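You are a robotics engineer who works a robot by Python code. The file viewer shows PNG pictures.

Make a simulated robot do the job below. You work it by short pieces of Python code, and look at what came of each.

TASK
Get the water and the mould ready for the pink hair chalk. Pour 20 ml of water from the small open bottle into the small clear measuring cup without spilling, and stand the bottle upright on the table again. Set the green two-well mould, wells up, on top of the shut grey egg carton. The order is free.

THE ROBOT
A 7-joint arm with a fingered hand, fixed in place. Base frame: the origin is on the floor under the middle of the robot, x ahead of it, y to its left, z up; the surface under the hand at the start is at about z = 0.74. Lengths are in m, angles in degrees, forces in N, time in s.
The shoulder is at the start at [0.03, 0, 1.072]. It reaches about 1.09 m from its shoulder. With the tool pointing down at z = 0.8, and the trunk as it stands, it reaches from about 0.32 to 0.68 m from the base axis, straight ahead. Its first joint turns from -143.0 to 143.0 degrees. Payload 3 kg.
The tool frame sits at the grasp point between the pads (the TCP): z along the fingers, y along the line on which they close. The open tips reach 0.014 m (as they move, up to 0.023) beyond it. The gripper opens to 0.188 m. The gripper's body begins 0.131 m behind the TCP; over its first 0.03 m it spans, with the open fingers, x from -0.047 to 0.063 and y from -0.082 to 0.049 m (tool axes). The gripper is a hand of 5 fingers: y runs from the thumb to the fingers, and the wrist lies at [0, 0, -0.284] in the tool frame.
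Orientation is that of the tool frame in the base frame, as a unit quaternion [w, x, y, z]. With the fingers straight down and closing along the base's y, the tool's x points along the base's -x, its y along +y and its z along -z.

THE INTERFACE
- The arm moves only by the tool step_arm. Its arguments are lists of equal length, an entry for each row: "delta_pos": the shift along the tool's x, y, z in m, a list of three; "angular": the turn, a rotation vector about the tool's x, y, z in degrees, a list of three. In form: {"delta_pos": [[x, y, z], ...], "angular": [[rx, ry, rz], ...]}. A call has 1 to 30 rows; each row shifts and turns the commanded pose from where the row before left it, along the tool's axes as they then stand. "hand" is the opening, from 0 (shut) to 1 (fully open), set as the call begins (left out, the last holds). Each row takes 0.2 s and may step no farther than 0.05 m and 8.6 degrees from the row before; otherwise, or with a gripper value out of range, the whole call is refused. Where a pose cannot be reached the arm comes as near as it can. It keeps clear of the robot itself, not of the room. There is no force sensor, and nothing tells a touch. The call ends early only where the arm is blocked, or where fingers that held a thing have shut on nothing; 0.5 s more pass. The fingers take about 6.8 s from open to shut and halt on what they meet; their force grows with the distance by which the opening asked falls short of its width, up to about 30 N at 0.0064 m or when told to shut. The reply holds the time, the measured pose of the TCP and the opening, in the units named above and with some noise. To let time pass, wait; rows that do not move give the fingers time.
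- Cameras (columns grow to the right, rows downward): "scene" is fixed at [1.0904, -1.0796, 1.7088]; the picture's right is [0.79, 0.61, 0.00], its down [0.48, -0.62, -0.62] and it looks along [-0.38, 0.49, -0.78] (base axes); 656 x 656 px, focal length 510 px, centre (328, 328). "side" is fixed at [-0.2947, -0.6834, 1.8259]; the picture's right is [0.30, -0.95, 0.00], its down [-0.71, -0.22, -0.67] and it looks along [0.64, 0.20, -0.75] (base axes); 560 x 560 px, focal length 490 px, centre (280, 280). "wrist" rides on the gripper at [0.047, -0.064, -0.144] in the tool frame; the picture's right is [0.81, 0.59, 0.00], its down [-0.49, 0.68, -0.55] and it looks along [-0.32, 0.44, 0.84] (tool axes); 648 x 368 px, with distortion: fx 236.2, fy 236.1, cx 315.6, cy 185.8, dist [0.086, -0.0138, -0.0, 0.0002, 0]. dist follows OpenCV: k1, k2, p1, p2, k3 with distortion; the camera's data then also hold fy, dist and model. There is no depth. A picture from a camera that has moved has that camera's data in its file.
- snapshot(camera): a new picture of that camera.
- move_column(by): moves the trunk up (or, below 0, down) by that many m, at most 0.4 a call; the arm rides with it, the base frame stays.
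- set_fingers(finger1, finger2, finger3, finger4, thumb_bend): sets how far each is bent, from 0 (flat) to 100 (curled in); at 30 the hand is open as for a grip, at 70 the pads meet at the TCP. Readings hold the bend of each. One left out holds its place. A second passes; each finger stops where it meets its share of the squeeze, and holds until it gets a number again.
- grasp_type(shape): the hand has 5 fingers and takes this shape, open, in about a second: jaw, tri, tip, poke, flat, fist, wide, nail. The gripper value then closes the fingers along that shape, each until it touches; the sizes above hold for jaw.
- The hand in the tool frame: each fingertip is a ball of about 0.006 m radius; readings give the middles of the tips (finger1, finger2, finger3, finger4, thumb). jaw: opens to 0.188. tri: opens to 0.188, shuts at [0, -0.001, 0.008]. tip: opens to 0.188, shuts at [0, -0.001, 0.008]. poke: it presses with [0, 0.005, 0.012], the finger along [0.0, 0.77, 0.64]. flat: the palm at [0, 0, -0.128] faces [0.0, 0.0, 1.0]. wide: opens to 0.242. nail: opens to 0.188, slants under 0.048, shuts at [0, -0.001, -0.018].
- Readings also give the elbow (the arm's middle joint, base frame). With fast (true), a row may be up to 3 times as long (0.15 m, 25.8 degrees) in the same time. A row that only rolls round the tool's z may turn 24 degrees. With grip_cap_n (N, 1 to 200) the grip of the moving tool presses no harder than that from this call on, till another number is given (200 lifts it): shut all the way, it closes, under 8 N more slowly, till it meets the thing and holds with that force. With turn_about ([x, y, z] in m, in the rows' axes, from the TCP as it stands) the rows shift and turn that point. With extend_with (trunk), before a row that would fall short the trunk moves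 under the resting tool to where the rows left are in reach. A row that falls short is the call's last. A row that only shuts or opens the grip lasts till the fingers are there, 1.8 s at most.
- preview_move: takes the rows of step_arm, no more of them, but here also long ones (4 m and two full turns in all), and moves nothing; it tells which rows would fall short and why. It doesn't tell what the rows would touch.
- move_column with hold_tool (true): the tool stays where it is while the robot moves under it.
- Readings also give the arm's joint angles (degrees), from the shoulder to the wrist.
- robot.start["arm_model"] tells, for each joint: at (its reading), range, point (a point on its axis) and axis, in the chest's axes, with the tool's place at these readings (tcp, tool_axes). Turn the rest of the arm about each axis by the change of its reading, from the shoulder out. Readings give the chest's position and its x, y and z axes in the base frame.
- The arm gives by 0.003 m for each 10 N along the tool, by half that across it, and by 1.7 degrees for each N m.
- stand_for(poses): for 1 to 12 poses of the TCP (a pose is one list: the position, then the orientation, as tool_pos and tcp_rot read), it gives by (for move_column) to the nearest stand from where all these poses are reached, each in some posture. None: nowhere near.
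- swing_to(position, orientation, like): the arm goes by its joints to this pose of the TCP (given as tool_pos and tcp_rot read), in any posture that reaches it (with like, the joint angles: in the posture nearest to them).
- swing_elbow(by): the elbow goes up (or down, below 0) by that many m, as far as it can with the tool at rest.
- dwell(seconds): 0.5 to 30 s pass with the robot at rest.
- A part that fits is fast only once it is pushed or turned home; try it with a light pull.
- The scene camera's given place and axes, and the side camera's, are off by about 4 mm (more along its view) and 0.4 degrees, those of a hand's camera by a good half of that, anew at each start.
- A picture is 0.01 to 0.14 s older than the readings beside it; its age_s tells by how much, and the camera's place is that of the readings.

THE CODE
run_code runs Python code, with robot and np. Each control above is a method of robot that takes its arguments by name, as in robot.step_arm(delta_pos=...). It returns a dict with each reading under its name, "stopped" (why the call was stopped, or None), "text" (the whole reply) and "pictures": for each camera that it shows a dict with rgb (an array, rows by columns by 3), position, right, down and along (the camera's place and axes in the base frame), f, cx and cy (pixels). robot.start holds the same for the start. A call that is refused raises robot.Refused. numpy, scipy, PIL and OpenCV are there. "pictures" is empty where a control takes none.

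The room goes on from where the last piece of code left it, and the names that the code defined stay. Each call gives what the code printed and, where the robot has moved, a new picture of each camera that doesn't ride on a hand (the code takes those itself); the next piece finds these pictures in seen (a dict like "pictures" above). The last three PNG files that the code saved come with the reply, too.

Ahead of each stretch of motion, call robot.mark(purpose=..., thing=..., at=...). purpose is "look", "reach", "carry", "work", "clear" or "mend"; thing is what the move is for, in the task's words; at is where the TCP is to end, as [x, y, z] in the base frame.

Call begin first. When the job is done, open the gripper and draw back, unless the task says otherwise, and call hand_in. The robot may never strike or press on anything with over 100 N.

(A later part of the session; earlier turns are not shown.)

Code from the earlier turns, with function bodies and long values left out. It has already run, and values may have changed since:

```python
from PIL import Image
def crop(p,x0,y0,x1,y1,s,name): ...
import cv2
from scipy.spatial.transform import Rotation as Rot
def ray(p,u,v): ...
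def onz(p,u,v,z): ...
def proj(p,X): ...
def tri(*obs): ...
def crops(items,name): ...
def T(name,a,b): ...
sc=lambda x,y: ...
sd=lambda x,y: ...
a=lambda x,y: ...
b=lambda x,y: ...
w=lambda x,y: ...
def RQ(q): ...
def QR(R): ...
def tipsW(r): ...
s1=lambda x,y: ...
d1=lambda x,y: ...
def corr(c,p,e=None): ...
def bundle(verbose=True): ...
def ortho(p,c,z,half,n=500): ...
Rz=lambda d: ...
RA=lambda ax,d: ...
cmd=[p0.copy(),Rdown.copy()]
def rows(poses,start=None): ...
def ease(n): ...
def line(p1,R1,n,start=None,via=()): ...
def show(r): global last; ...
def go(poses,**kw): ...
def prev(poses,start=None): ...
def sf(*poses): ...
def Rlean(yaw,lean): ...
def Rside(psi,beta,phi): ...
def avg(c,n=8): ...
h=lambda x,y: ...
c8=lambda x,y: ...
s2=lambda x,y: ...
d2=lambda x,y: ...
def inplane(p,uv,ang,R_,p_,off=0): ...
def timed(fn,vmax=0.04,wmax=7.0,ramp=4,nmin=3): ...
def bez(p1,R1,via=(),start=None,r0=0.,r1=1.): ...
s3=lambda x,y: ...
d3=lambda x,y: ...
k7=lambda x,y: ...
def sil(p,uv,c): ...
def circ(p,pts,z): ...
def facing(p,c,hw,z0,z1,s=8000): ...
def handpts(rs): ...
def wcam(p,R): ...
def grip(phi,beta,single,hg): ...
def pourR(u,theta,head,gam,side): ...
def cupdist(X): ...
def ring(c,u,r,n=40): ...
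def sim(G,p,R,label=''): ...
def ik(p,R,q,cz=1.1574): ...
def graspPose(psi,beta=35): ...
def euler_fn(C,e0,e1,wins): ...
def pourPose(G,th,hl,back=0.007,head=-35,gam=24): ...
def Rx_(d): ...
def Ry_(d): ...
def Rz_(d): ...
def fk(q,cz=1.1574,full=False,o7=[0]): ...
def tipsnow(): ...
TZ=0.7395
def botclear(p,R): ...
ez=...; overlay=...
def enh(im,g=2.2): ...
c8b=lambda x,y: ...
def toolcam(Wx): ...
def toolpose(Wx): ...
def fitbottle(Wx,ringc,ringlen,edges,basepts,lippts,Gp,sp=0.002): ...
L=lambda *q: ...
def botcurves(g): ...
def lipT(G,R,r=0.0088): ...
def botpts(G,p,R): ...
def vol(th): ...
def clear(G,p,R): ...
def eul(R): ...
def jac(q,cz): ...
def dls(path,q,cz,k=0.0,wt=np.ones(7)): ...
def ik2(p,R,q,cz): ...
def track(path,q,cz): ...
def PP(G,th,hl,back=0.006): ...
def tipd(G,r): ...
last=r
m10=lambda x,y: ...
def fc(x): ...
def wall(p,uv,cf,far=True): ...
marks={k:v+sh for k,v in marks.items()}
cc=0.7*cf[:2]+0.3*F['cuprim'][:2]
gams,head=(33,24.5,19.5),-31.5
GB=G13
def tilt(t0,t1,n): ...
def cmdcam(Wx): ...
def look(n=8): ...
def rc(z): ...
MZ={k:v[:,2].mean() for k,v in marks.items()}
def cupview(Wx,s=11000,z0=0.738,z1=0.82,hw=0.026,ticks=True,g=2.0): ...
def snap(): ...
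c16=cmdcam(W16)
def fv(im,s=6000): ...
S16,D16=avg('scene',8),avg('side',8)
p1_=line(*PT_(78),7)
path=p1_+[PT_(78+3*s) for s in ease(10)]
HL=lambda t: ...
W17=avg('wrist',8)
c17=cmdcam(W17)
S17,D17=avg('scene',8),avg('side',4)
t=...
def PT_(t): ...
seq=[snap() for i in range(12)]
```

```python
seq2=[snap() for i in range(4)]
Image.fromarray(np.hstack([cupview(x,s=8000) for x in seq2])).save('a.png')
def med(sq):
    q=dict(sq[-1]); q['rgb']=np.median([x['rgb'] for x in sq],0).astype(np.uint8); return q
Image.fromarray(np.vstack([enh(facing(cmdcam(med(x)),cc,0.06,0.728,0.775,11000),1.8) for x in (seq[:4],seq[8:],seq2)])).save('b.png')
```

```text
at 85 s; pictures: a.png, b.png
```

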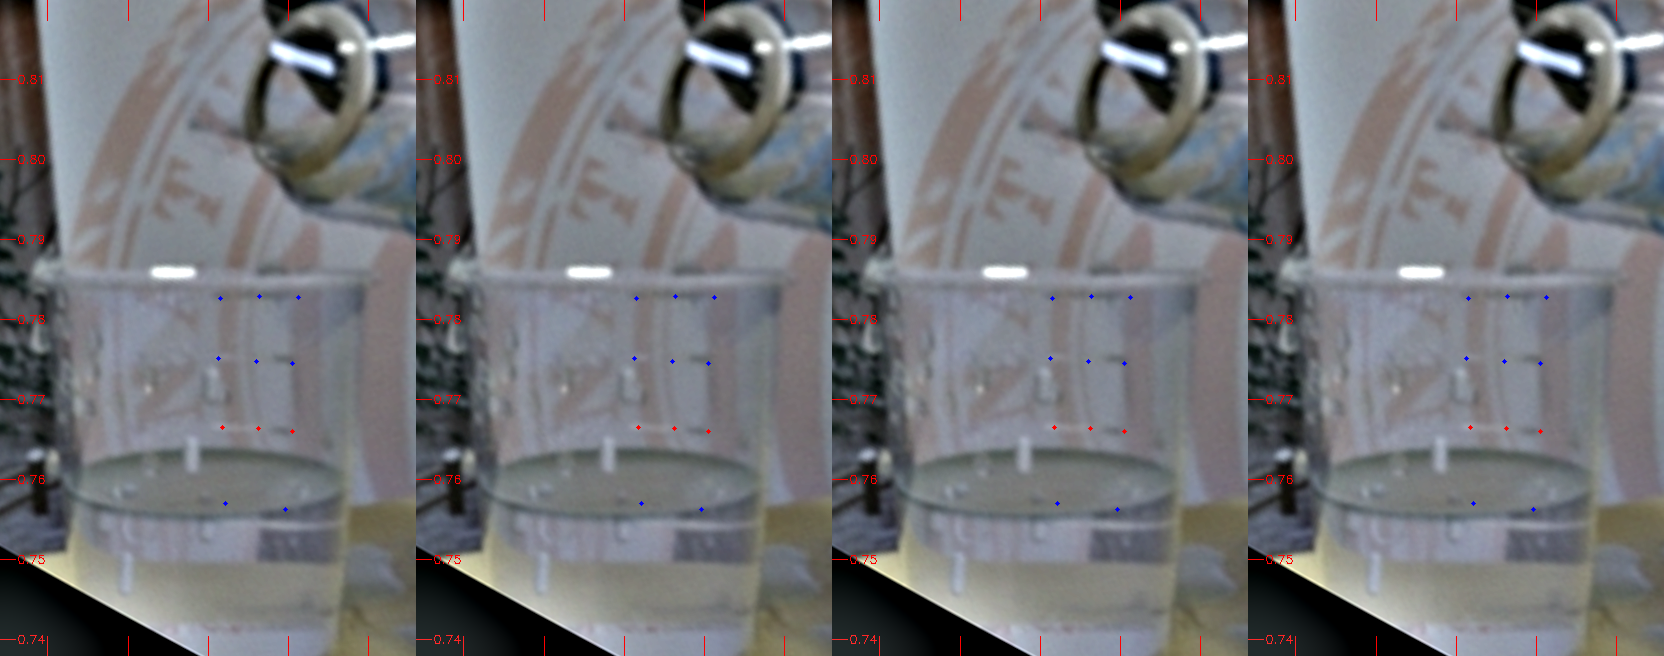

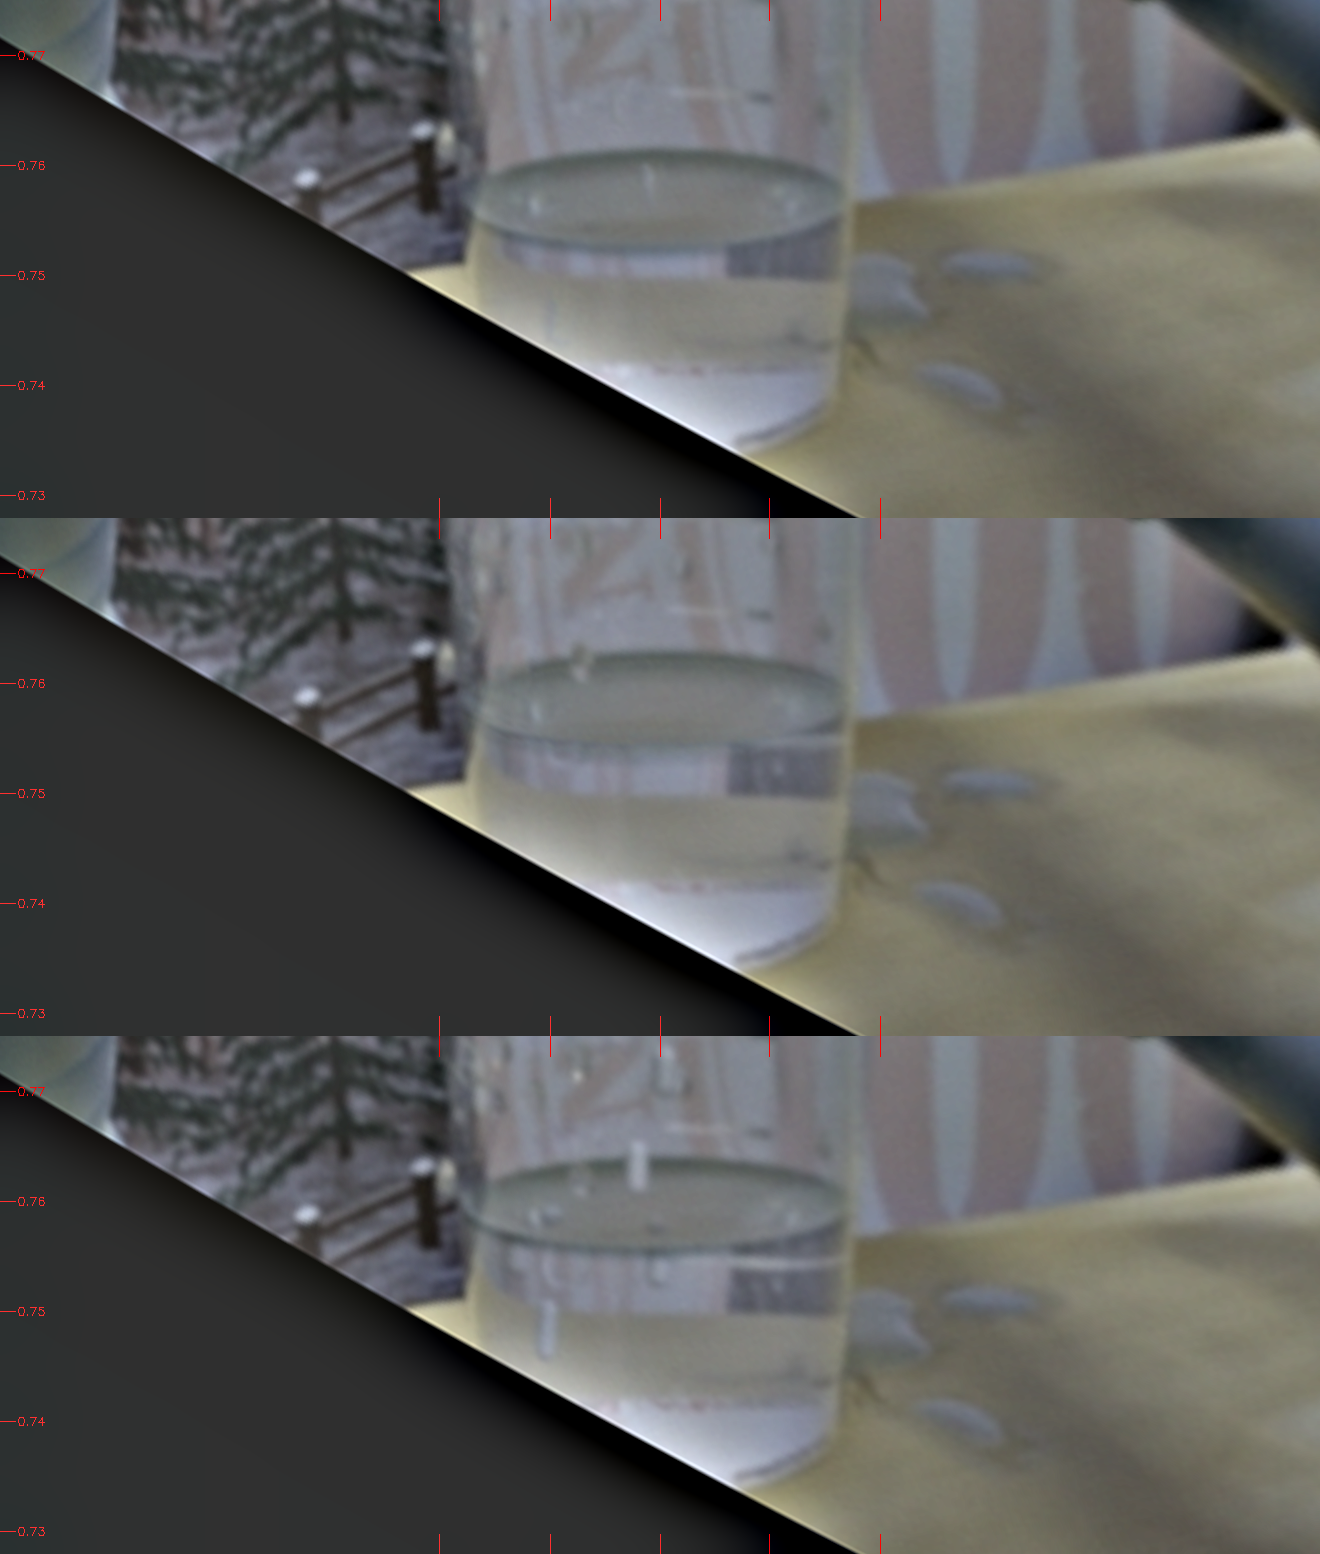

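```python
def level(Wx,pose=None,dbg=False):
    c=wcam(*(pose or cmd)); g=Wx['rgb'].astype(np.float32); g=(g[...,0]+g[...,2])/2
    d=cc-c['position'][:2]; a0=np.arctan2(d[1],d[0]); zs=np.arange(0.755,0.769,0.0001)
    def prof(angs):
        A,Z=np.meshgrid(angs,zs); r=rc(Z)
        uv=proj(c,np.stack([(cc[0]+r*np.cos(A)).ravel(),(cc[1]+r*np.sin(A)).ravel(),Z.ravel()],1))-0.5
        return cv2.remap(g,uv[:,0].reshape(A.shape).astype(np.float32),uv[:,1].reshape(A.shape).astype(np.float32),cv2.INTER_CUBIC)
    I=prof(a0+np.radians(np.arange(-25,26,2))); gr=np.median(np.gradient(cv2.GaussianBlur(I,(1,0),0,sigmaY=2),axis=0),1); zw=zs[gr.argmax()]
    am_=np.arctan2(marks[20][:,1]-cc[1],marks[20][:,0]-cc[0]); M=prof(np.linspace(am_[1],am_[2],12)).mean(1); M=M-cv2.GaussianBlur(M[:,None],(1,0),0,sigmaY=8)[:,0]
    ok=abs(zs-MZ[20])<0.0012; zm=zs[ok][M[ok].argmax()]
    return round(20+(zw-MZ[20])*990,1),round(zw,4),round(zm-MZ[20],4)
print(MZ); print([level(x) for x in seq+seq2])
gams=(33,24.5,17.5)
HL=lambda t:float(np.interp(t,[54,62,68,74,78,83],[.072,.053,.036,.024,.0185,.0155]))
for t in (80,83,83.4,84): print(t,clear(GB,*PT_(t)),PT_(t)[0],wcam(*PT_(t))['position'])
print(prev([PT_(83.4),PT_(84),PT_(75),PT_(65),PT_(55)])['text'])
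```

```text
{10: np.float64(0.7525005683475547), 20: np.float64(0.7632785278271726), 30: np.float64(0.772838033039209), 40: np.float64(0.7819497220787981)}
[(np.float64(14.3), np.float64(0.7575), np.float64(0.0001)), (np.float64(14.3), np.float64(0.7575), np.float64(0.0001)), (np.float64(14.5), np.float64(0.7577), np.float64(0.0003)), (np.float64(14.5), np.float64(0.7577), np.float64(0.0)), (np.float64(14.7), np.float64(0.7579), np.float64(0.0001)), (np.float64(14.1), np.float64(0.7573), np.float64(-0.0001)), (np.float64(14.1), np.float64(0.7573), np.float64(0.0001)), (np.float64(14.0), np.float64(0.7572), np.float64(0.0001)), (np.float64(15.2), np.float64(0.7584), np.float64(0.0)), (np.float64(15.7), np.float64(0.7589), np.float64(0.0001)), (np.float64(16.3), np.float64(0.7595), np.float64(0.0001)), (np.float64(16.4), np.float64(0.7596), np.float64(0.0001)), (np.float64(17.2), np.float64(0.7604), np.float64(0.0001)), (np.float64(17.2), np.float64(0.7605), np.float64(0.0001)), (np.float64(17.2), np.float64(0.7604), np.float64(0.0001)), (np.float64(17.2), np.float64(0.7604), np.float64(0.0001))]
80 [21.  9. 16. 12.  6.] [ 0.8127 -0.474   0.8011] [ 0.7001 -0.359   0.7865]
83 [20.  5. 18. 11.  6.] [ 0.8135 -0.4739  0.8021] [ 0.699  -0.3617  0.7816]
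83.4 [20.  4. 18. 11.  6.] [ 0.8136 -0.4739  0.8024] [ 0.6989 -0.362   0.7812]
84 [20.  4. 18. 12.  6.] [ 0.8137 -0.4739  0.803 ] [ 0.6987 -0.3626  0.7806]
every row is in reach
fingertips at the last pose, as now bent (base frame): [[0.867, -0.371, 0.834], [0.827, -0.474, 0.848], [0.807, -0.497, 0.841], [0.78, -0.498, 0.805], [0.807, -0.464, 0.814]]
at 85 s; pictures: scene, side
```

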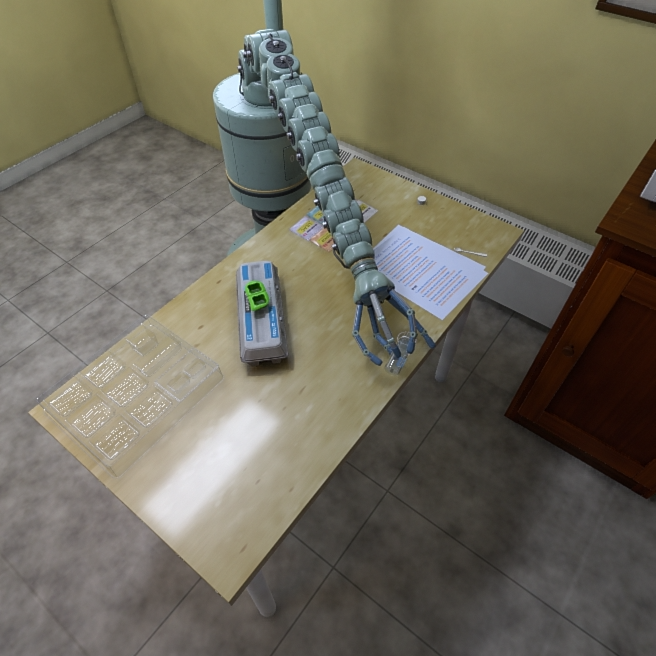

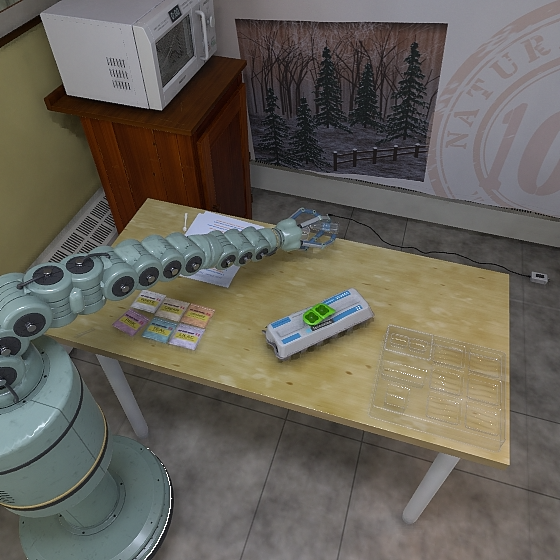

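```python
go(line(*PT_(83.4),7)); TH=83.4
log=[];seq3=[];done=False
for i in range(22):
    x=snap(); v,zw,dm=level(x); v=v-dm*990; seq3.append(x); log.append(round(float(v),1))
    if len(log)>1 and min(log[-2:])>=19.8: done=True; break
    if i%6==5: robot.dwell(seconds=0.5)
print(log,done)
if done:
    go(tilt(83.4,73,6)); TH=73
idx=np.linspace(0,len(seq3)-1,8).astype(int)
Image.fromarray(np.vstack([np.hstack([cupview(seq3[i],s=8000) for i in js]) for js in (idx[:4],idx[4:])])).save('a.png') if not done else None
x=[snap() for i in range(4)]; print([level(y) for y in x])
Image.fromarray(enh(facing(cmdcam(med(x)),cc,0.055,0.728,0.82,11000),1.8)).save('b.png')
```

```text
t 86.1 stopped None pos [0.8142, -0.4752, 0.8033] err [ 0.0006 -0.0013  0.0009] aerr [-0.07  0.05  0.35] open 0.0981 
 bend [19.0, 62.0, 61.0, 53.0, 65.0] tips [[0.1113, -0.0358, 0.0001], [0.0155, 0.0199, 0.0084], [-0.0153, 0.022, 0.0094], [-0.044, -0.0136, 0.0078], [0.0002, -0.018, 0.0082]] 
 q [36.6, 33.9, -3.7, 4.8, 9.6, -4.4, -20.0] trunk [-0.05, 0.44] elbow [0.3994, -0.2322, 1.0012]
[16.7, 16.7, 16.6, 16.6, 16.7, 16.6, 16.8, 16.6, 16.6, 16.8, 16.8, 16.7, 18.2, 18.1, 18.1, 17.8, 18.1, 18.2, 18.5, 18.4, 18.7, 18.7] False
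[(np.float64(17.5), np.float64(0.7608), np.float64(-0.0012)), (np.float64(17.6), np.float64(0.7609), np.float64(-0.0012)), (np.float64(18.4), np.float64(0.7617), np.float64(-0.001)), (np.float64(18.3), np.float64(0.7616), np.float64(-0.001))]
at 97 s; pictures: scene, side, a.png, b.png
```

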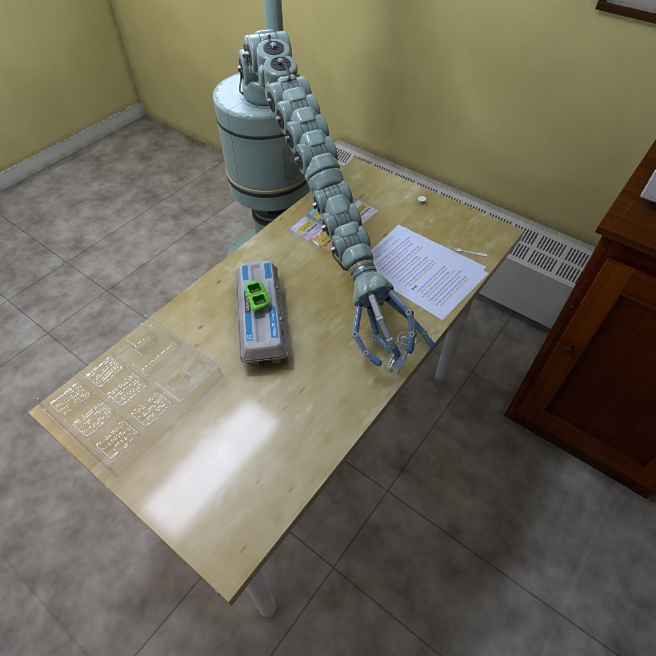

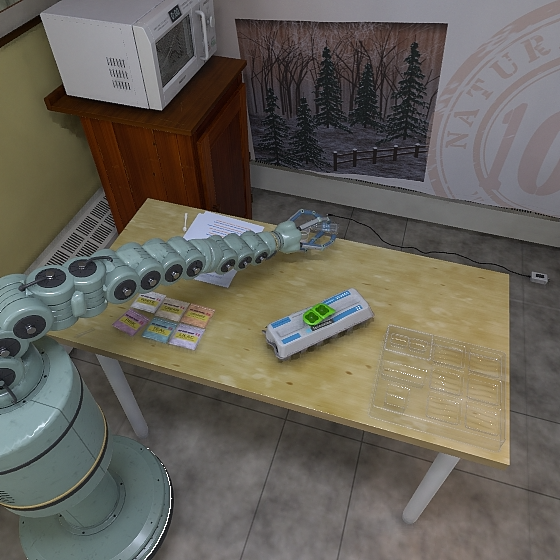

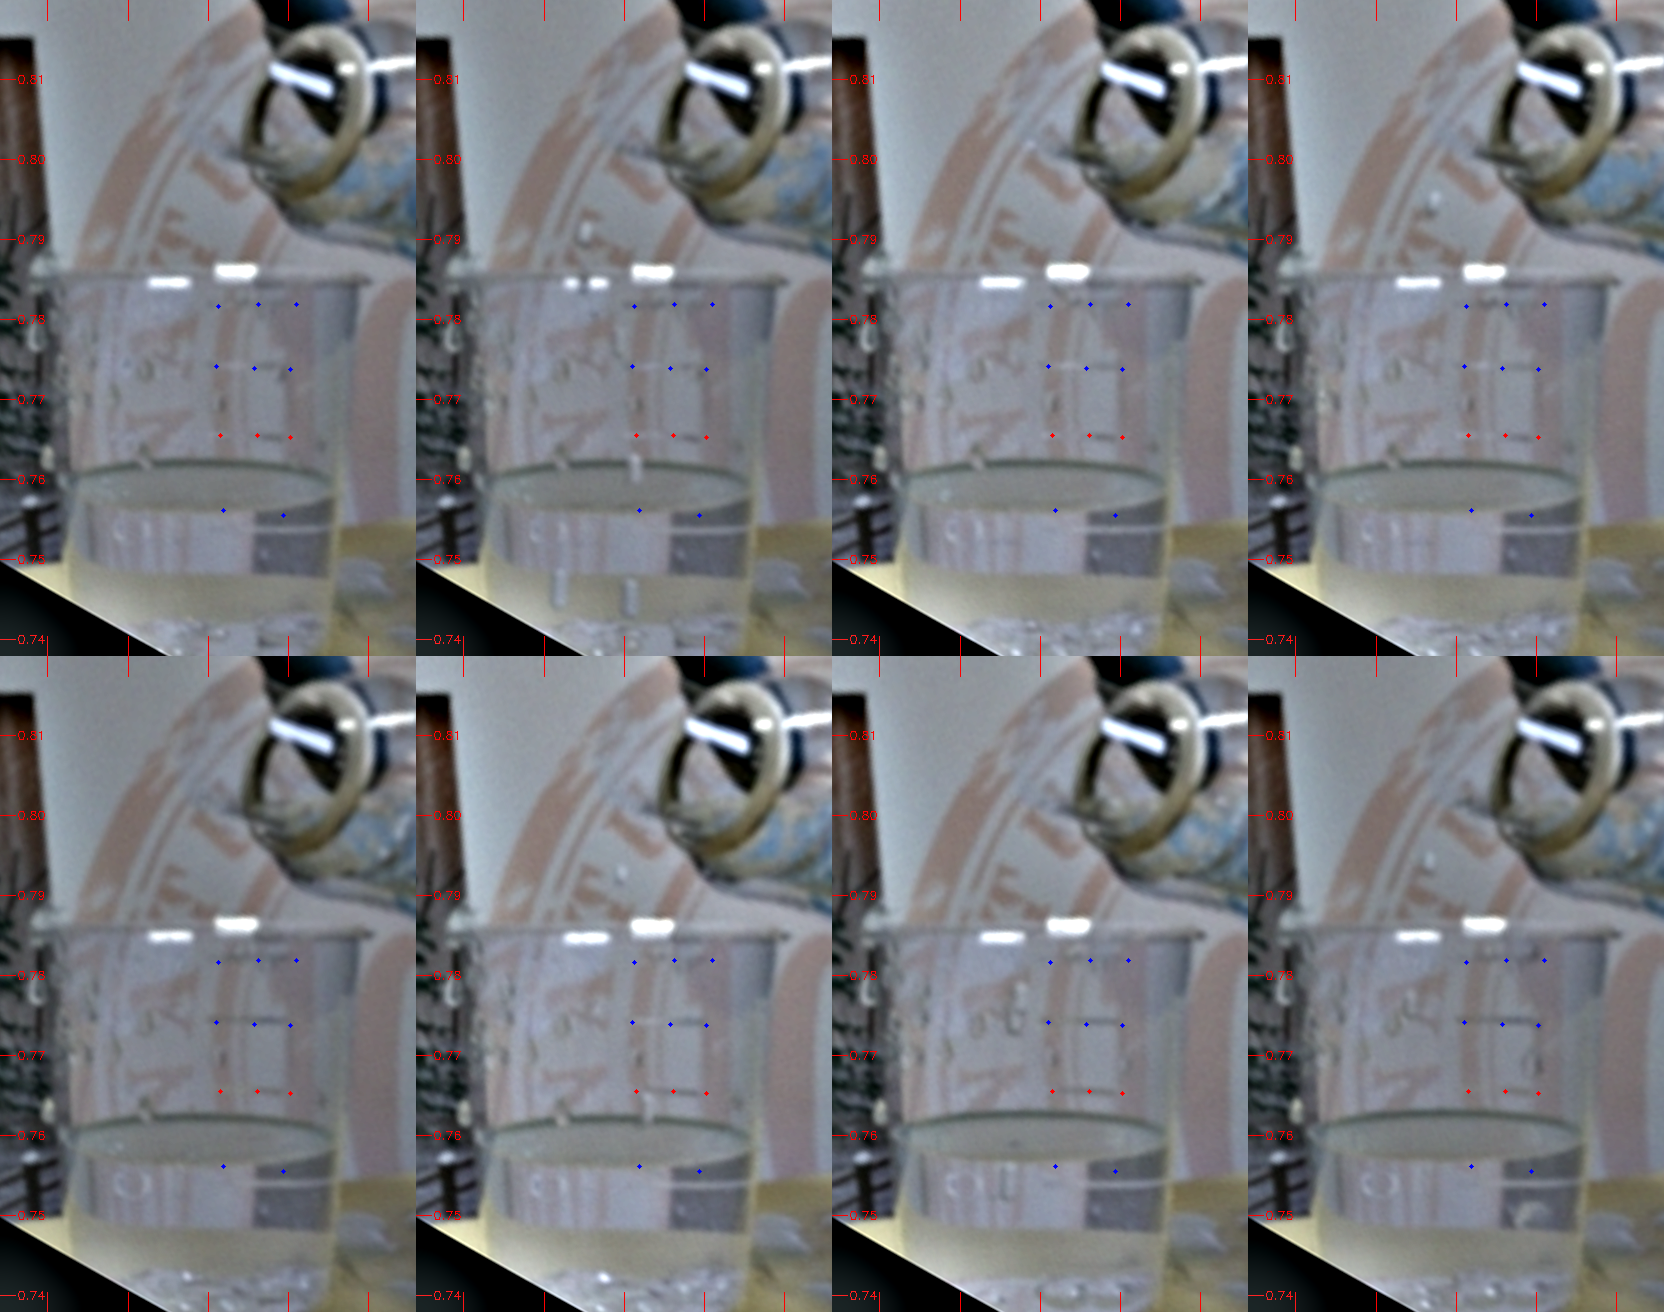

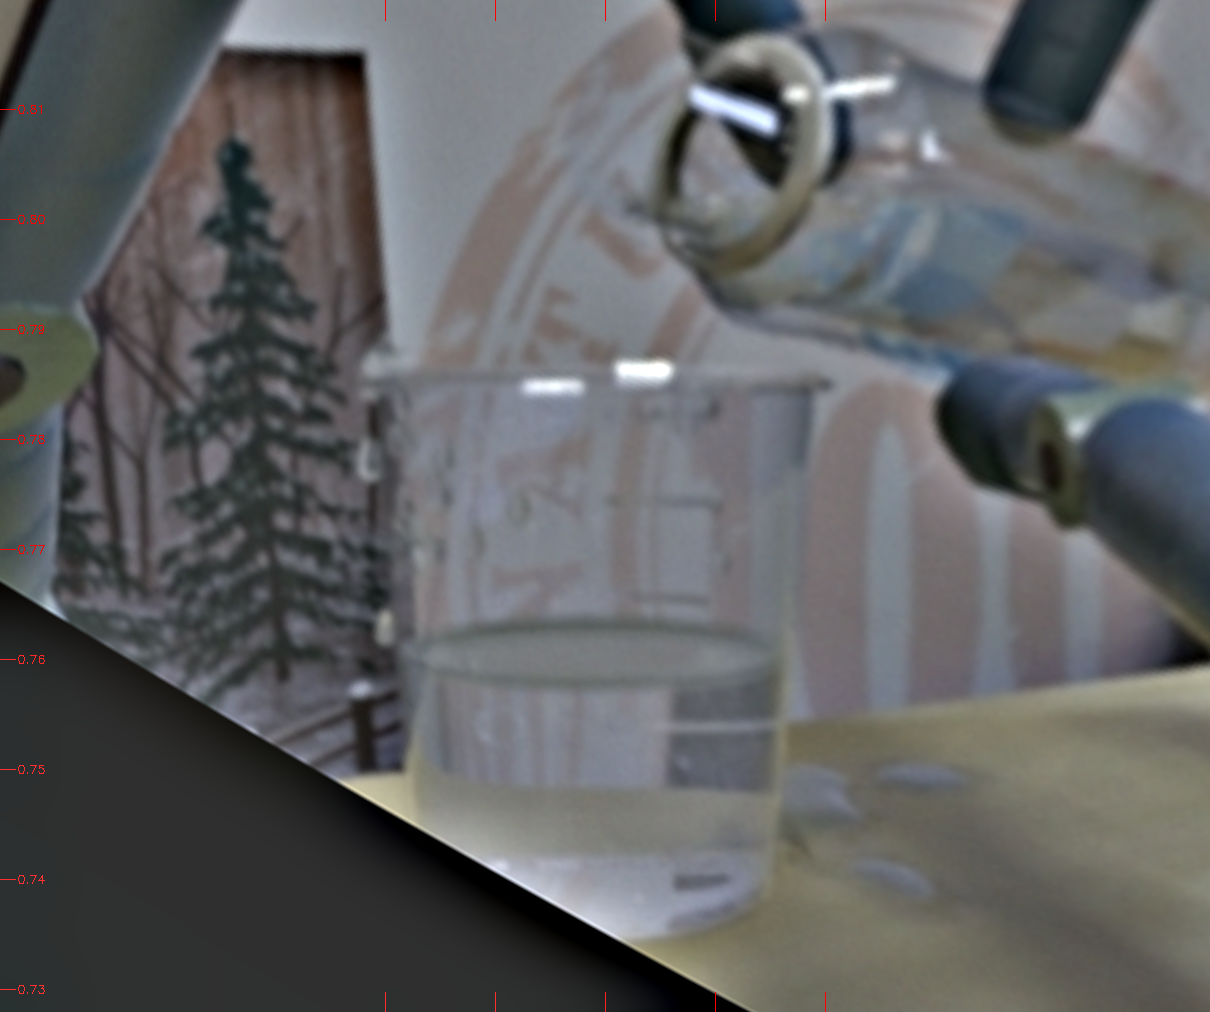

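```python
go(line(*PT_(84.15),6)); TH=84.15
log=[];seq4=[];done=False
for i in range(16):
    x=snap(); v,zw,dm=level(x); seq4.append(x); log.append(round(float(v),1))
    if len(log)>1 and min(log[-2:])>=19.8: done=True; break
    if i%6==5: robot.dwell(seconds=0.5)
print(log,done)
if done:
    poseP=[cmd[0].copy(),cmd[1].copy()]; go(tilt(TH,74,6)); TH=74
else:
    idx=np.linspace(0,len(seq4)-1,4).astype(int)
    Image.fromarray(np.hstack([cupview(seq4[i],s=8000) for i in idx])).save('a.png')
x=[snap() for i in range(4)]; print([level(y) for y in x])
Image.fromarray(enh(facing(cmdcam(med(x)),cc,0.055,0.728,0.82,11000),1.8)).save('b.png')
```

```text
t 98.9 stopped None pos [0.8143, -0.4753, 0.8038] err [ 0.0005 -0.0015  0.0007] aerr [-0.03  0.24  0.11] open 0.0981 
 bend [19.0, 62.0, 61.0, 53.0, 65.0] tips [[0.1113, -0.0358, 0.0001], [0.0155, 0.0199, 0.0084], [-0.0153, 0.022, 0.0094], [-0.044, -0.0136, 0.0078], [0.0002, -0.018, 0.0082]] 
 q [36.1, 33.9, -3.4, 4.9, 9.5, -4.6, -20.5] trunk [-0.05, 0.44] elbow [0.3998, -0.2318, 0.9999]
[18.9, 19.0, 19.1, 19.3, 19.3, 19.3, 19.3, 19.3, 19.3, 19.2, 19.2, 19.2, 18.7, 18.7, 18.7, 18.7] False
[(np.float64(18.7), np.float64(0.762), np.float64(-0.0007)), (np.float64(18.7), np.float64(0.762), np.float64(-0.0007)), (np.float64(18.7), np.float64(0.762), np.float64(-0.0007)), (np.float64(18.8), np.float64(0.7621), np.float64(-0.0007))]
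at 101 s; pictures: scene, side, a.png, b.png
```

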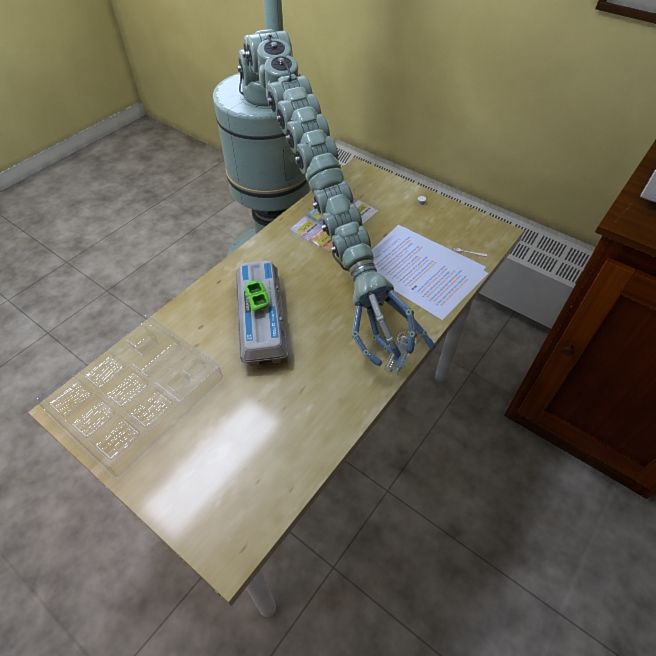

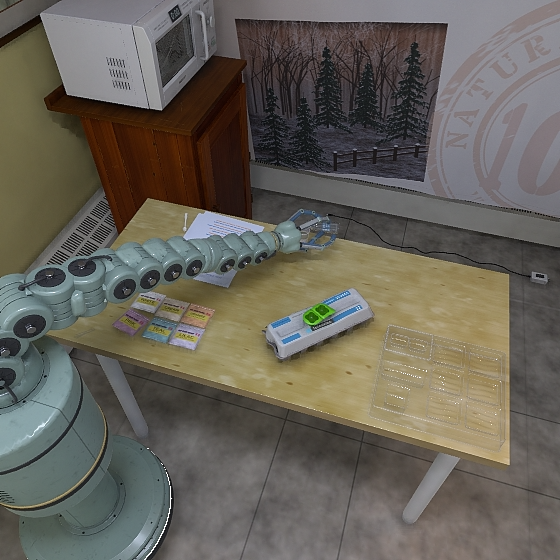

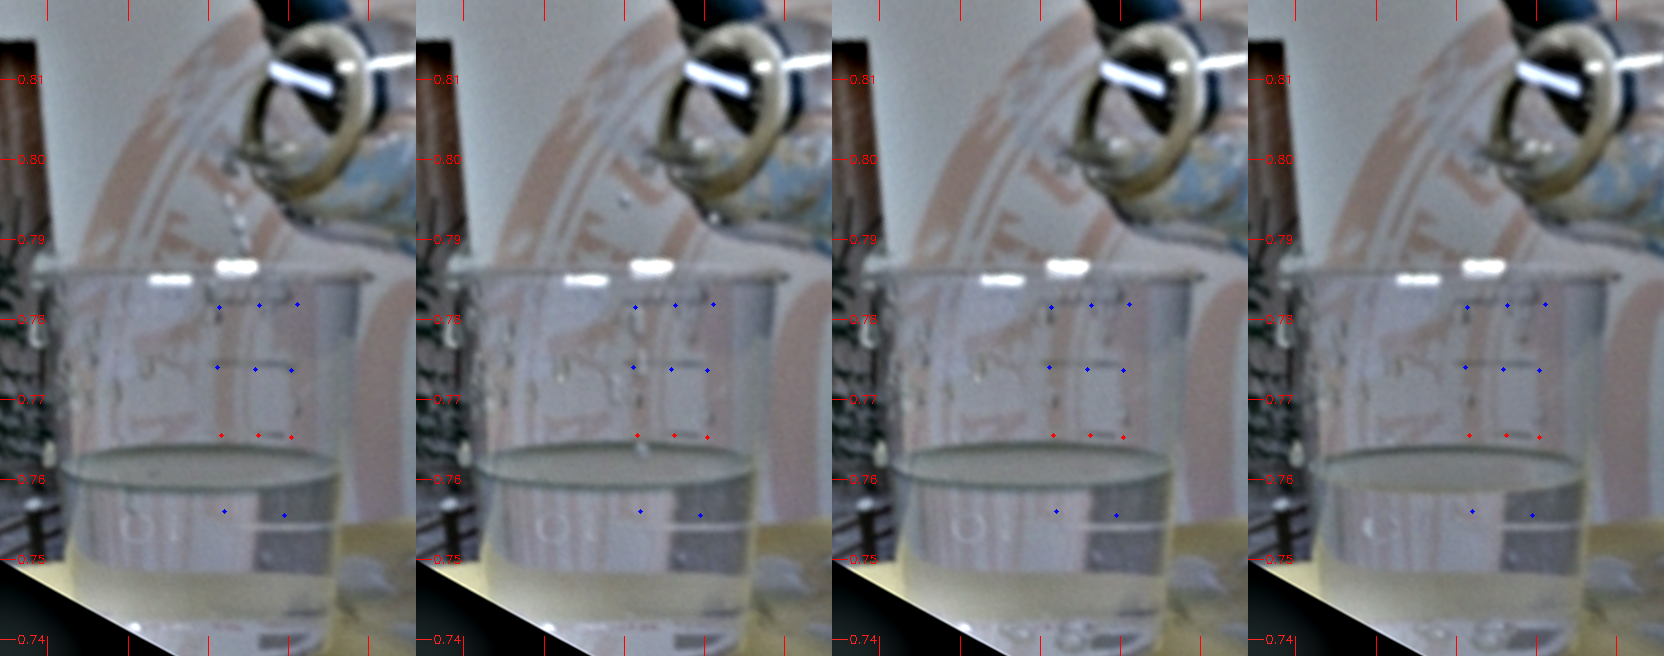

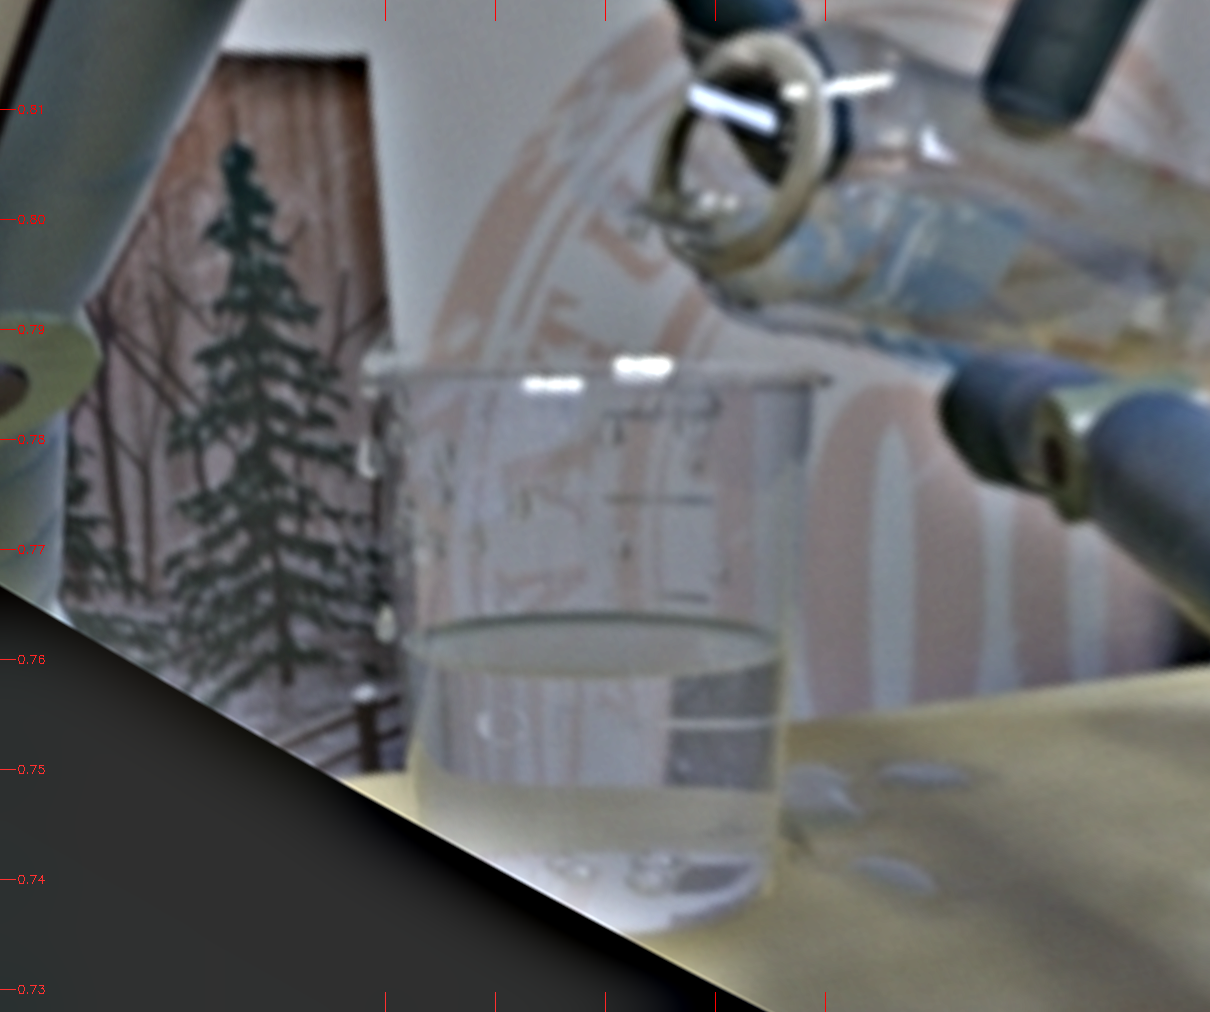

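```python
HL=lambda t:float(np.interp(t,[54,62,68,74,78,83,84,86],[.072,.053,.036,.024,.0185,.0155,.0155,.0175]))
print(clear(GB,*PT_(84.9)))
go(line(*PT_(84.9),6)); TH=84.9
log=[];seq5=[];done=False
for i in range(8):
    x=snap(); v,zw,dm=level(x); seq5.append(x); log.append(round(float(v),1))
    if log[-1]>=20.3: done=True; break
    robot.dwell(seconds=0.5)
print(log,done)
idx=np.linspace(0,len(seq5)-1,4).astype(int)
poseP=[cmd[0].copy(),cmd[1].copy()]
if done or log[-1]>=19.9:
    go(tilt(TH,76,6)); TH=76
keep=list(cmd); cmd[:]=poseP
Image.fromarray(np.hstack([cupview(seq5[i],s=8000) for i in idx])).save('a.png'); cmd[:]=keep
x=[snap() for i in range(6)]; print([level(y) for y in x])
Image.fromarray(enh(facing(cmdcam(med(x)),cc,0.055,0.728,0.82,11000),1.8)).save('b.png')
```

```text
[19.  3. 19. 14.  7.]
t 102.7 stopped None pos [0.8143, -0.4754, 0.8055] err [ 0.0003 -0.0016  0.0007] aerr [-0.17  0.15 -0.25] open 0.0981 
 bend [19.0, 62.0, 61.0, 53.0, 65.0] tips [[0.1113, -0.0358, 0.0001], [0.0155, 0.0199, 0.0084], [-0.0153, 0.022, 0.0094], [-0.044, -0.0136, 0.0078], [0.0002, -0.018, 0.0082]] 
 q [34.9, 33.8, -2.6, 4.9, 9.6, -4.6, -21.3] trunk [-0.05, 0.44] elbow [0.402, -0.2259, 1.0034]
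[20.1, 21.7] True
t 105.9 stopped None pos [0.8138, -0.4752, 0.8022] err [ 0.0021 -0.0013  0.0008] aerr [-0.15  0.11  0.24] open 0.0981 
 bend [19.0, 62.0, 61.0, 53.0, 65.0] tips [[0.1113, -0.0358, 0.0001], [0.0155, 0.0199, 0.0084], [-0.0153, 0.022, 0.0094], [-0.044, -0.0136, 0.0078], [0.0002, -0.018, 0.0082]] 
 q [34.9, 33.4, -2.5, 4.5, 13.9, -2.3, -16.7] trunk [-0.05, 0.44] elbow [0.4029, -0.23, 1.0129]
[(np.float64(20.8), np.float64(0.7641), np.float64(0.0011)), (np.float64(20.8), np.float64(0.7641), np.float64(0.0011)), (np.float64(20.8), np.float64(0.7641), np.float64(0.0011)), (np.float64(20.8), np.float64(0.7641), np.float64(0.0011)), (np.float64(20.8), np.float64(0.7641), np.float64(0.0011)), (np.float64(20.7), np.float64(0.764), np.float64(0.0011))]
at 107 s; pictures: scene, side, a.png, b.png
```

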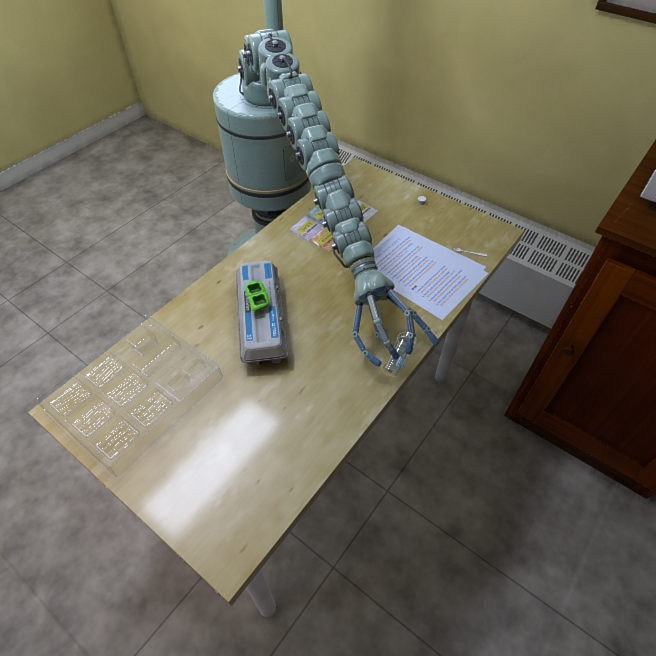

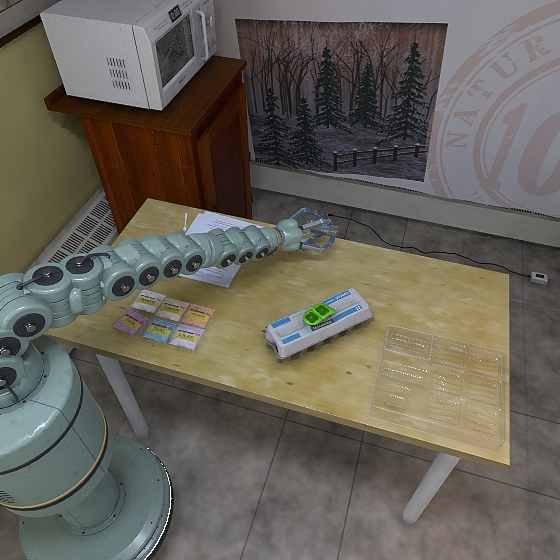

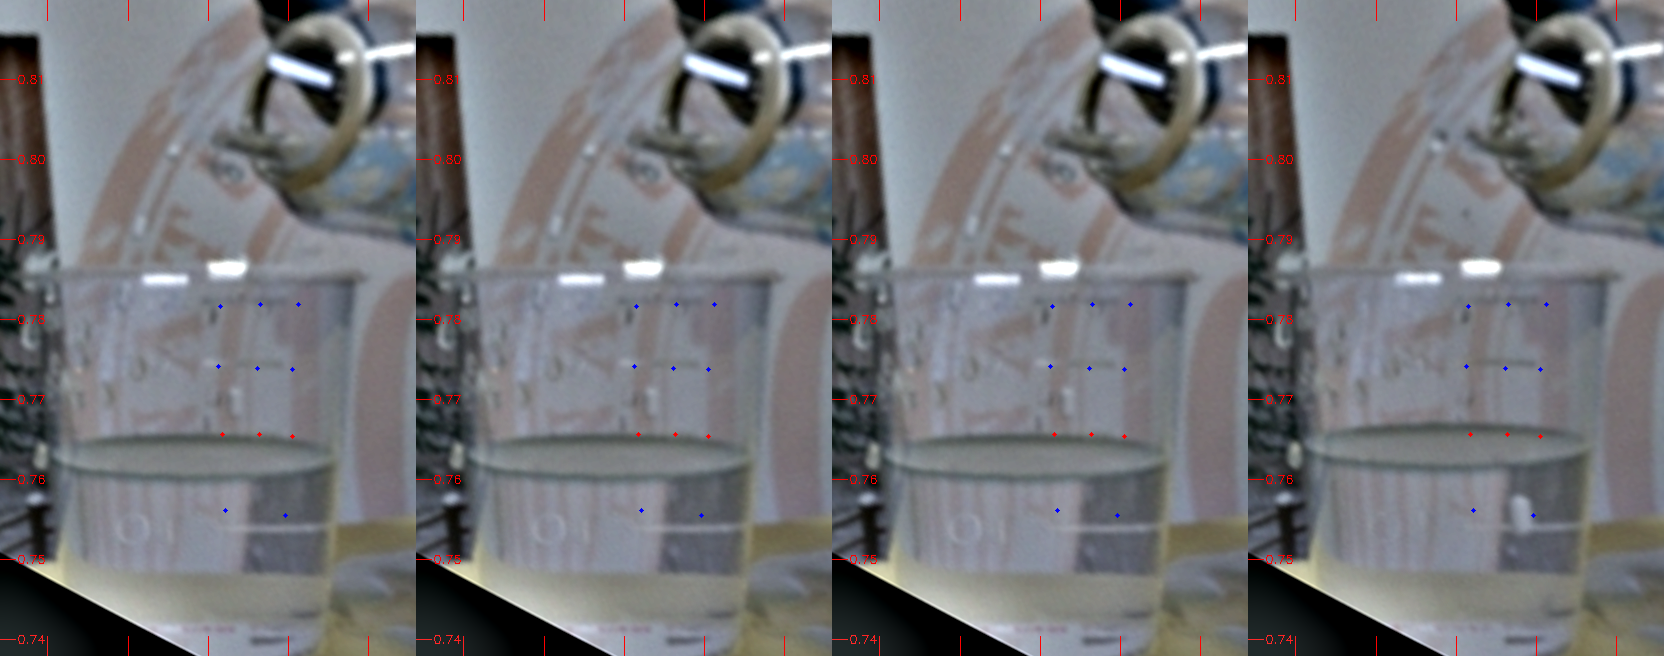

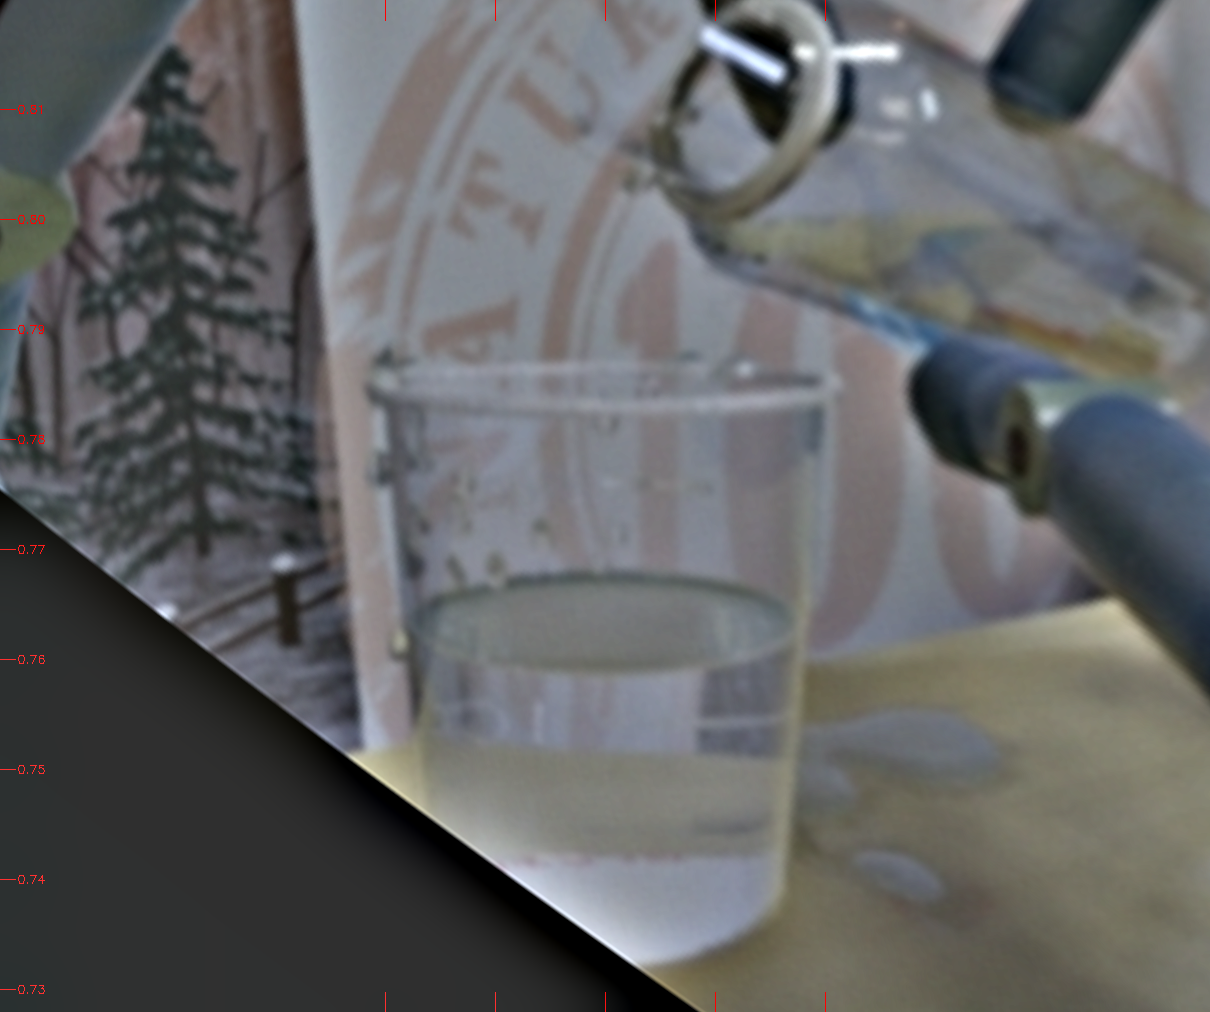

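```python
W18=avg('wrist',10); r18=last; pose18=[cmd[0].copy(),cmd[1].copy()]
overlay(toolcam(W18),botcurves(GB),(240,100,400,220),8,'a.png')
def standPose(G,c,psi_,dz=0):
    R0_=Rside(psi_,np.degrees(np.arcsin(-G['u'][2])),0); U=R0_@G['u']; ax=np.cross(U,ez); R=Rot.from_rotvec(ax/np.linalg.norm(ax)*np.arcsin(np.linalg.norm(ax))).as_matrix()@R0_
    return np.array([*c,TZ+dz])-R@G['base'],R
bs=np.array([0.499,0.116])
pS,RS=standPose(GB,bs,65,0.012); print(pS,eul(RS),eul(cmd[1]))
p0_=cmd[0].copy()
fb=euler_fn([p0_,p0_+[-0.004,-0.012,0.14],[0.78,-0.40,0.93],[0.70,-0.06,0.90],pS+[0,-0.01,0.08],pS],eul(cmd[1]),eul(RS),[(0.2,0.92),(0.01,0.42),(0.01,0.45)])
back=timed(fb,vmax=0.034,wmax=5.5,ramp=6); print(len(back))
Q,E=track(back,last['joint angles'],1.0265)
for (p,R),q,e in zip(back,Q[1:],E): print(p,round(np.degrees(np.arccos(min(1,(R@GB['u'])[2])))),clear(GB,p,R),q.round(),round(e,1))
print(prev(back[:30])['text']); print(prev(back[1::2]+[back[-1],(pS-[0,0,0.013],RS)])['text'])
```

```text
[0.4959 0.1152 0.8017] (np.float64(63.95485071629704), np.float64(43.81488665753517), np.float64(1.5095644845922152)) (np.float64(-31.499999999999986), np.float64(21.499999999999964), np.float64(92.51819443698467))
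36
[ 0.8116 -0.474   0.8029] 76 [22. 18. 14. 16. 10.] [ 35.  33.  -3.   5.  14.  -3. -16.] 0.0
[ 0.8113 -0.4745  0.8107] 76 [24. 27. 13. 24. 17.] [ 35.  32.  -3.   6.  14.  -3. -16.] 0.0
[ 0.8107 -0.4747  0.8233] 74 [32. 44. 15. 38. 30.] [ 35.  31.  -3.   6.  15.  -2. -15.] 0.0
[ 0.8096 -0.4738  0.8372] 70 [46. 65. 22. 53. 44.] [ 35.  30.  -3.   7.  17.  -2. -13.] 0.0
[ 0.8081 -0.4712  0.8502] 66 [64. 86. 33. 68. 57.] [ 33.  29.  -2.   7.  20.  -1. -11.] 0.0
[ 0.8063 -0.4671  0.8614] 62 [ 82. 107.  44.  83.  64.] [31. 28.  0.  8. 22. -1. -8.] 0.0
[ 0.8041 -0.4618  0.8705] 57 [ 99. 125.  55.  95.  67.] [26. 28.  3.  8. 24.  0. -6.] 0.1
[ 0.8018 -0.4556  0.878 ] 53 [115. 142.  65. 107.  67.] [19. 27.  8.  8. 23.  2. -2.] 0.2
[ 0.7992 -0.4484  0.8843] 48 [130. 157.  73. 117.  64.] [12. 27. 13.  7. 18.  3.  5.] 0.3
[ 0.7963 -0.4402  0.8897] 44 [143. 171.  81. 127.  62.] [ 6. 27. 16.  7. 14.  4. 13.] 0.2
[ 0.7928 -0.4303  0.8947] 39 [156. 185.  88. 133.  62.] [ 5. 26. 17.  7. 13.  5. 17.] 0.1
[ 0.7887 -0.4186  0.899 ] 34 [169. 197.  93. 139.  64.] [ 4. 25. 18.  7. 14.  6. 20.] 0.0
[ 0.784  -0.4053  0.9027] 29 [181. 209.  98. 144.  66.] [ 3. 24. 19.  8. 14.  7. 23.] 0.0
[ 0.7785 -0.3899  0.9057] 24 [192. 219. 105. 148.  69.] [ 3. 23. 19.  9. 14.  7. 26.] 0.0
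[ 0.772  -0.3719  0.9082] 19 [202. 227. 115. 152.  76.] [ 3. 22. 20. 10. 13.  7. 29.] 0.0
[ 0.764  -0.3504  0.91  ] 13 [213. 234. 128. 155.  84.] [ 3. 21. 20. 11. 13.  8. 31.] 0.0
[ 0.7537 -0.3237  0.9109] 8 [226. 239. 148. 157.  99.] [ 3. 20. 20. 12. 13.  8. 33.] 0.0
[ 0.7414 -0.2931  0.9109] 3 [241. 241. 172. 159. 124.] [ 4. 18. 21. 14. 13.  8. 34.] 0.0
[ 0.7286 -0.2627  0.9099] 0 [260. 243. 198. 159. 152.] [ 3. 17. 22. 16. 13.  8. 31.] 0.0
[ 0.7153 -0.2325  0.9081] 0 [284. 241. 226. 157. 181.] [ 2. 16. 24. 17. 12.  8. 25.] 0.0
[ 0.7015 -0.2026  0.9059] 0 [311. 239. 255. 155. 211.] [ 2. 15. 26. 18. 10.  8. 20.] 0.0
[ 0.6872 -0.173   0.9031] 0 [340. 236. 284. 152. 242.] [ 2. 14. 27. 19.  8.  8. 16.] 0.0
[ 0.6723 -0.1437  0.8998] 0 [370. 233. 314. 149. 273.] [ 2. 13. 28. 21.  6.  8. 12.] 0.0
[ 0.6569 -0.1148  0.8961] 0 [396. 229. 345. 145. 304.] [ 3. 12. 29. 22.  5.  8.  9.] 0.0
[ 0.6408 -0.0863  0.892 ] 0 [417. 225. 375. 141. 336.] [ 3. 12. 30. 23.  3.  8.  6.] 0.0
[ 0.6242 -0.0581  0.8873] 0 [438. 220. 406. 136. 367.] [ 3. 12. 30. 24.  1.  8.  3.] 0.0
[ 0.6069 -0.0305  0.8821] 0 [459. 215. 436. 131. 399.] [ 4. 11. 31. 24. -0.  9.  0.] 0.0
[ 0.5891 -0.0034  0.8761] 0 [480. 209. 467. 125. 431.] [ 4. 11. 31. 25. -2.  9. -2.] 0.0
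[0.5705 0.023  0.8691] 0 [501. 202. 497. 118. 462.] [ 4. 11. 31. 26. -3.  9. -5.] 0.0
[0.5514 0.0485 0.8607] 0 [522. 193. 527. 110. 493.] [ 3. 12. 32. 27. -5.  9. -7.] 0.0
[0.5321 0.0726 0.8503] 0 [542. 183. 547.  99. 524.] [  3.  12.  32.  27.  -6.   9. -10.] 0.0
[0.5149 0.0927 0.8378] 0 [558. 171. 563.  87. 550.] [  2.  12.  33.  28.  -8.   9. -13.] 0.0
[0.5026 0.1065 0.8237] 0 [570. 156. 574.  72. 568.] [  2.  13.  33.  28.  -9.   8. -15.] 0.0
[0.4969 0.1131 0.8107] 0 [575. 143. 580.  60. 576.] [  2.  13.  34.  29.  -9.   7. -16.] 0.0
[0.4959 0.1149 0.8032] 0 [575. 136. 581.  52. 578.] [  1.  14.  34.  29. -10.   7. -17.] 0.0
[0.4959 0.1152 0.8017] 0 [575. 134. 581.  51. 579.] [  1.  14.  34.  29. -10.   7. -17.] 0.0
every row is in reach
fingertips at the last pose, as now bent (base frame): [[0.566, 0.132, 0.94], [0.578, 0.049, 0.866], [0.568, 0.03, 0.844], [0.527, 0.035, 0.823], [0.541, 0.062, 0.855]]
every row is in reach
fingertips at the last pose, as now bent (base frame): [[0.495, 0.199, 0.868], [0.522, 0.12, 0.794], [0.515, 0.1, 0.771], [0.474, 0.097, 0.751], [0.483, 0.126, 0.783]]
at 107 s; pictures: scene, side, a.png
```

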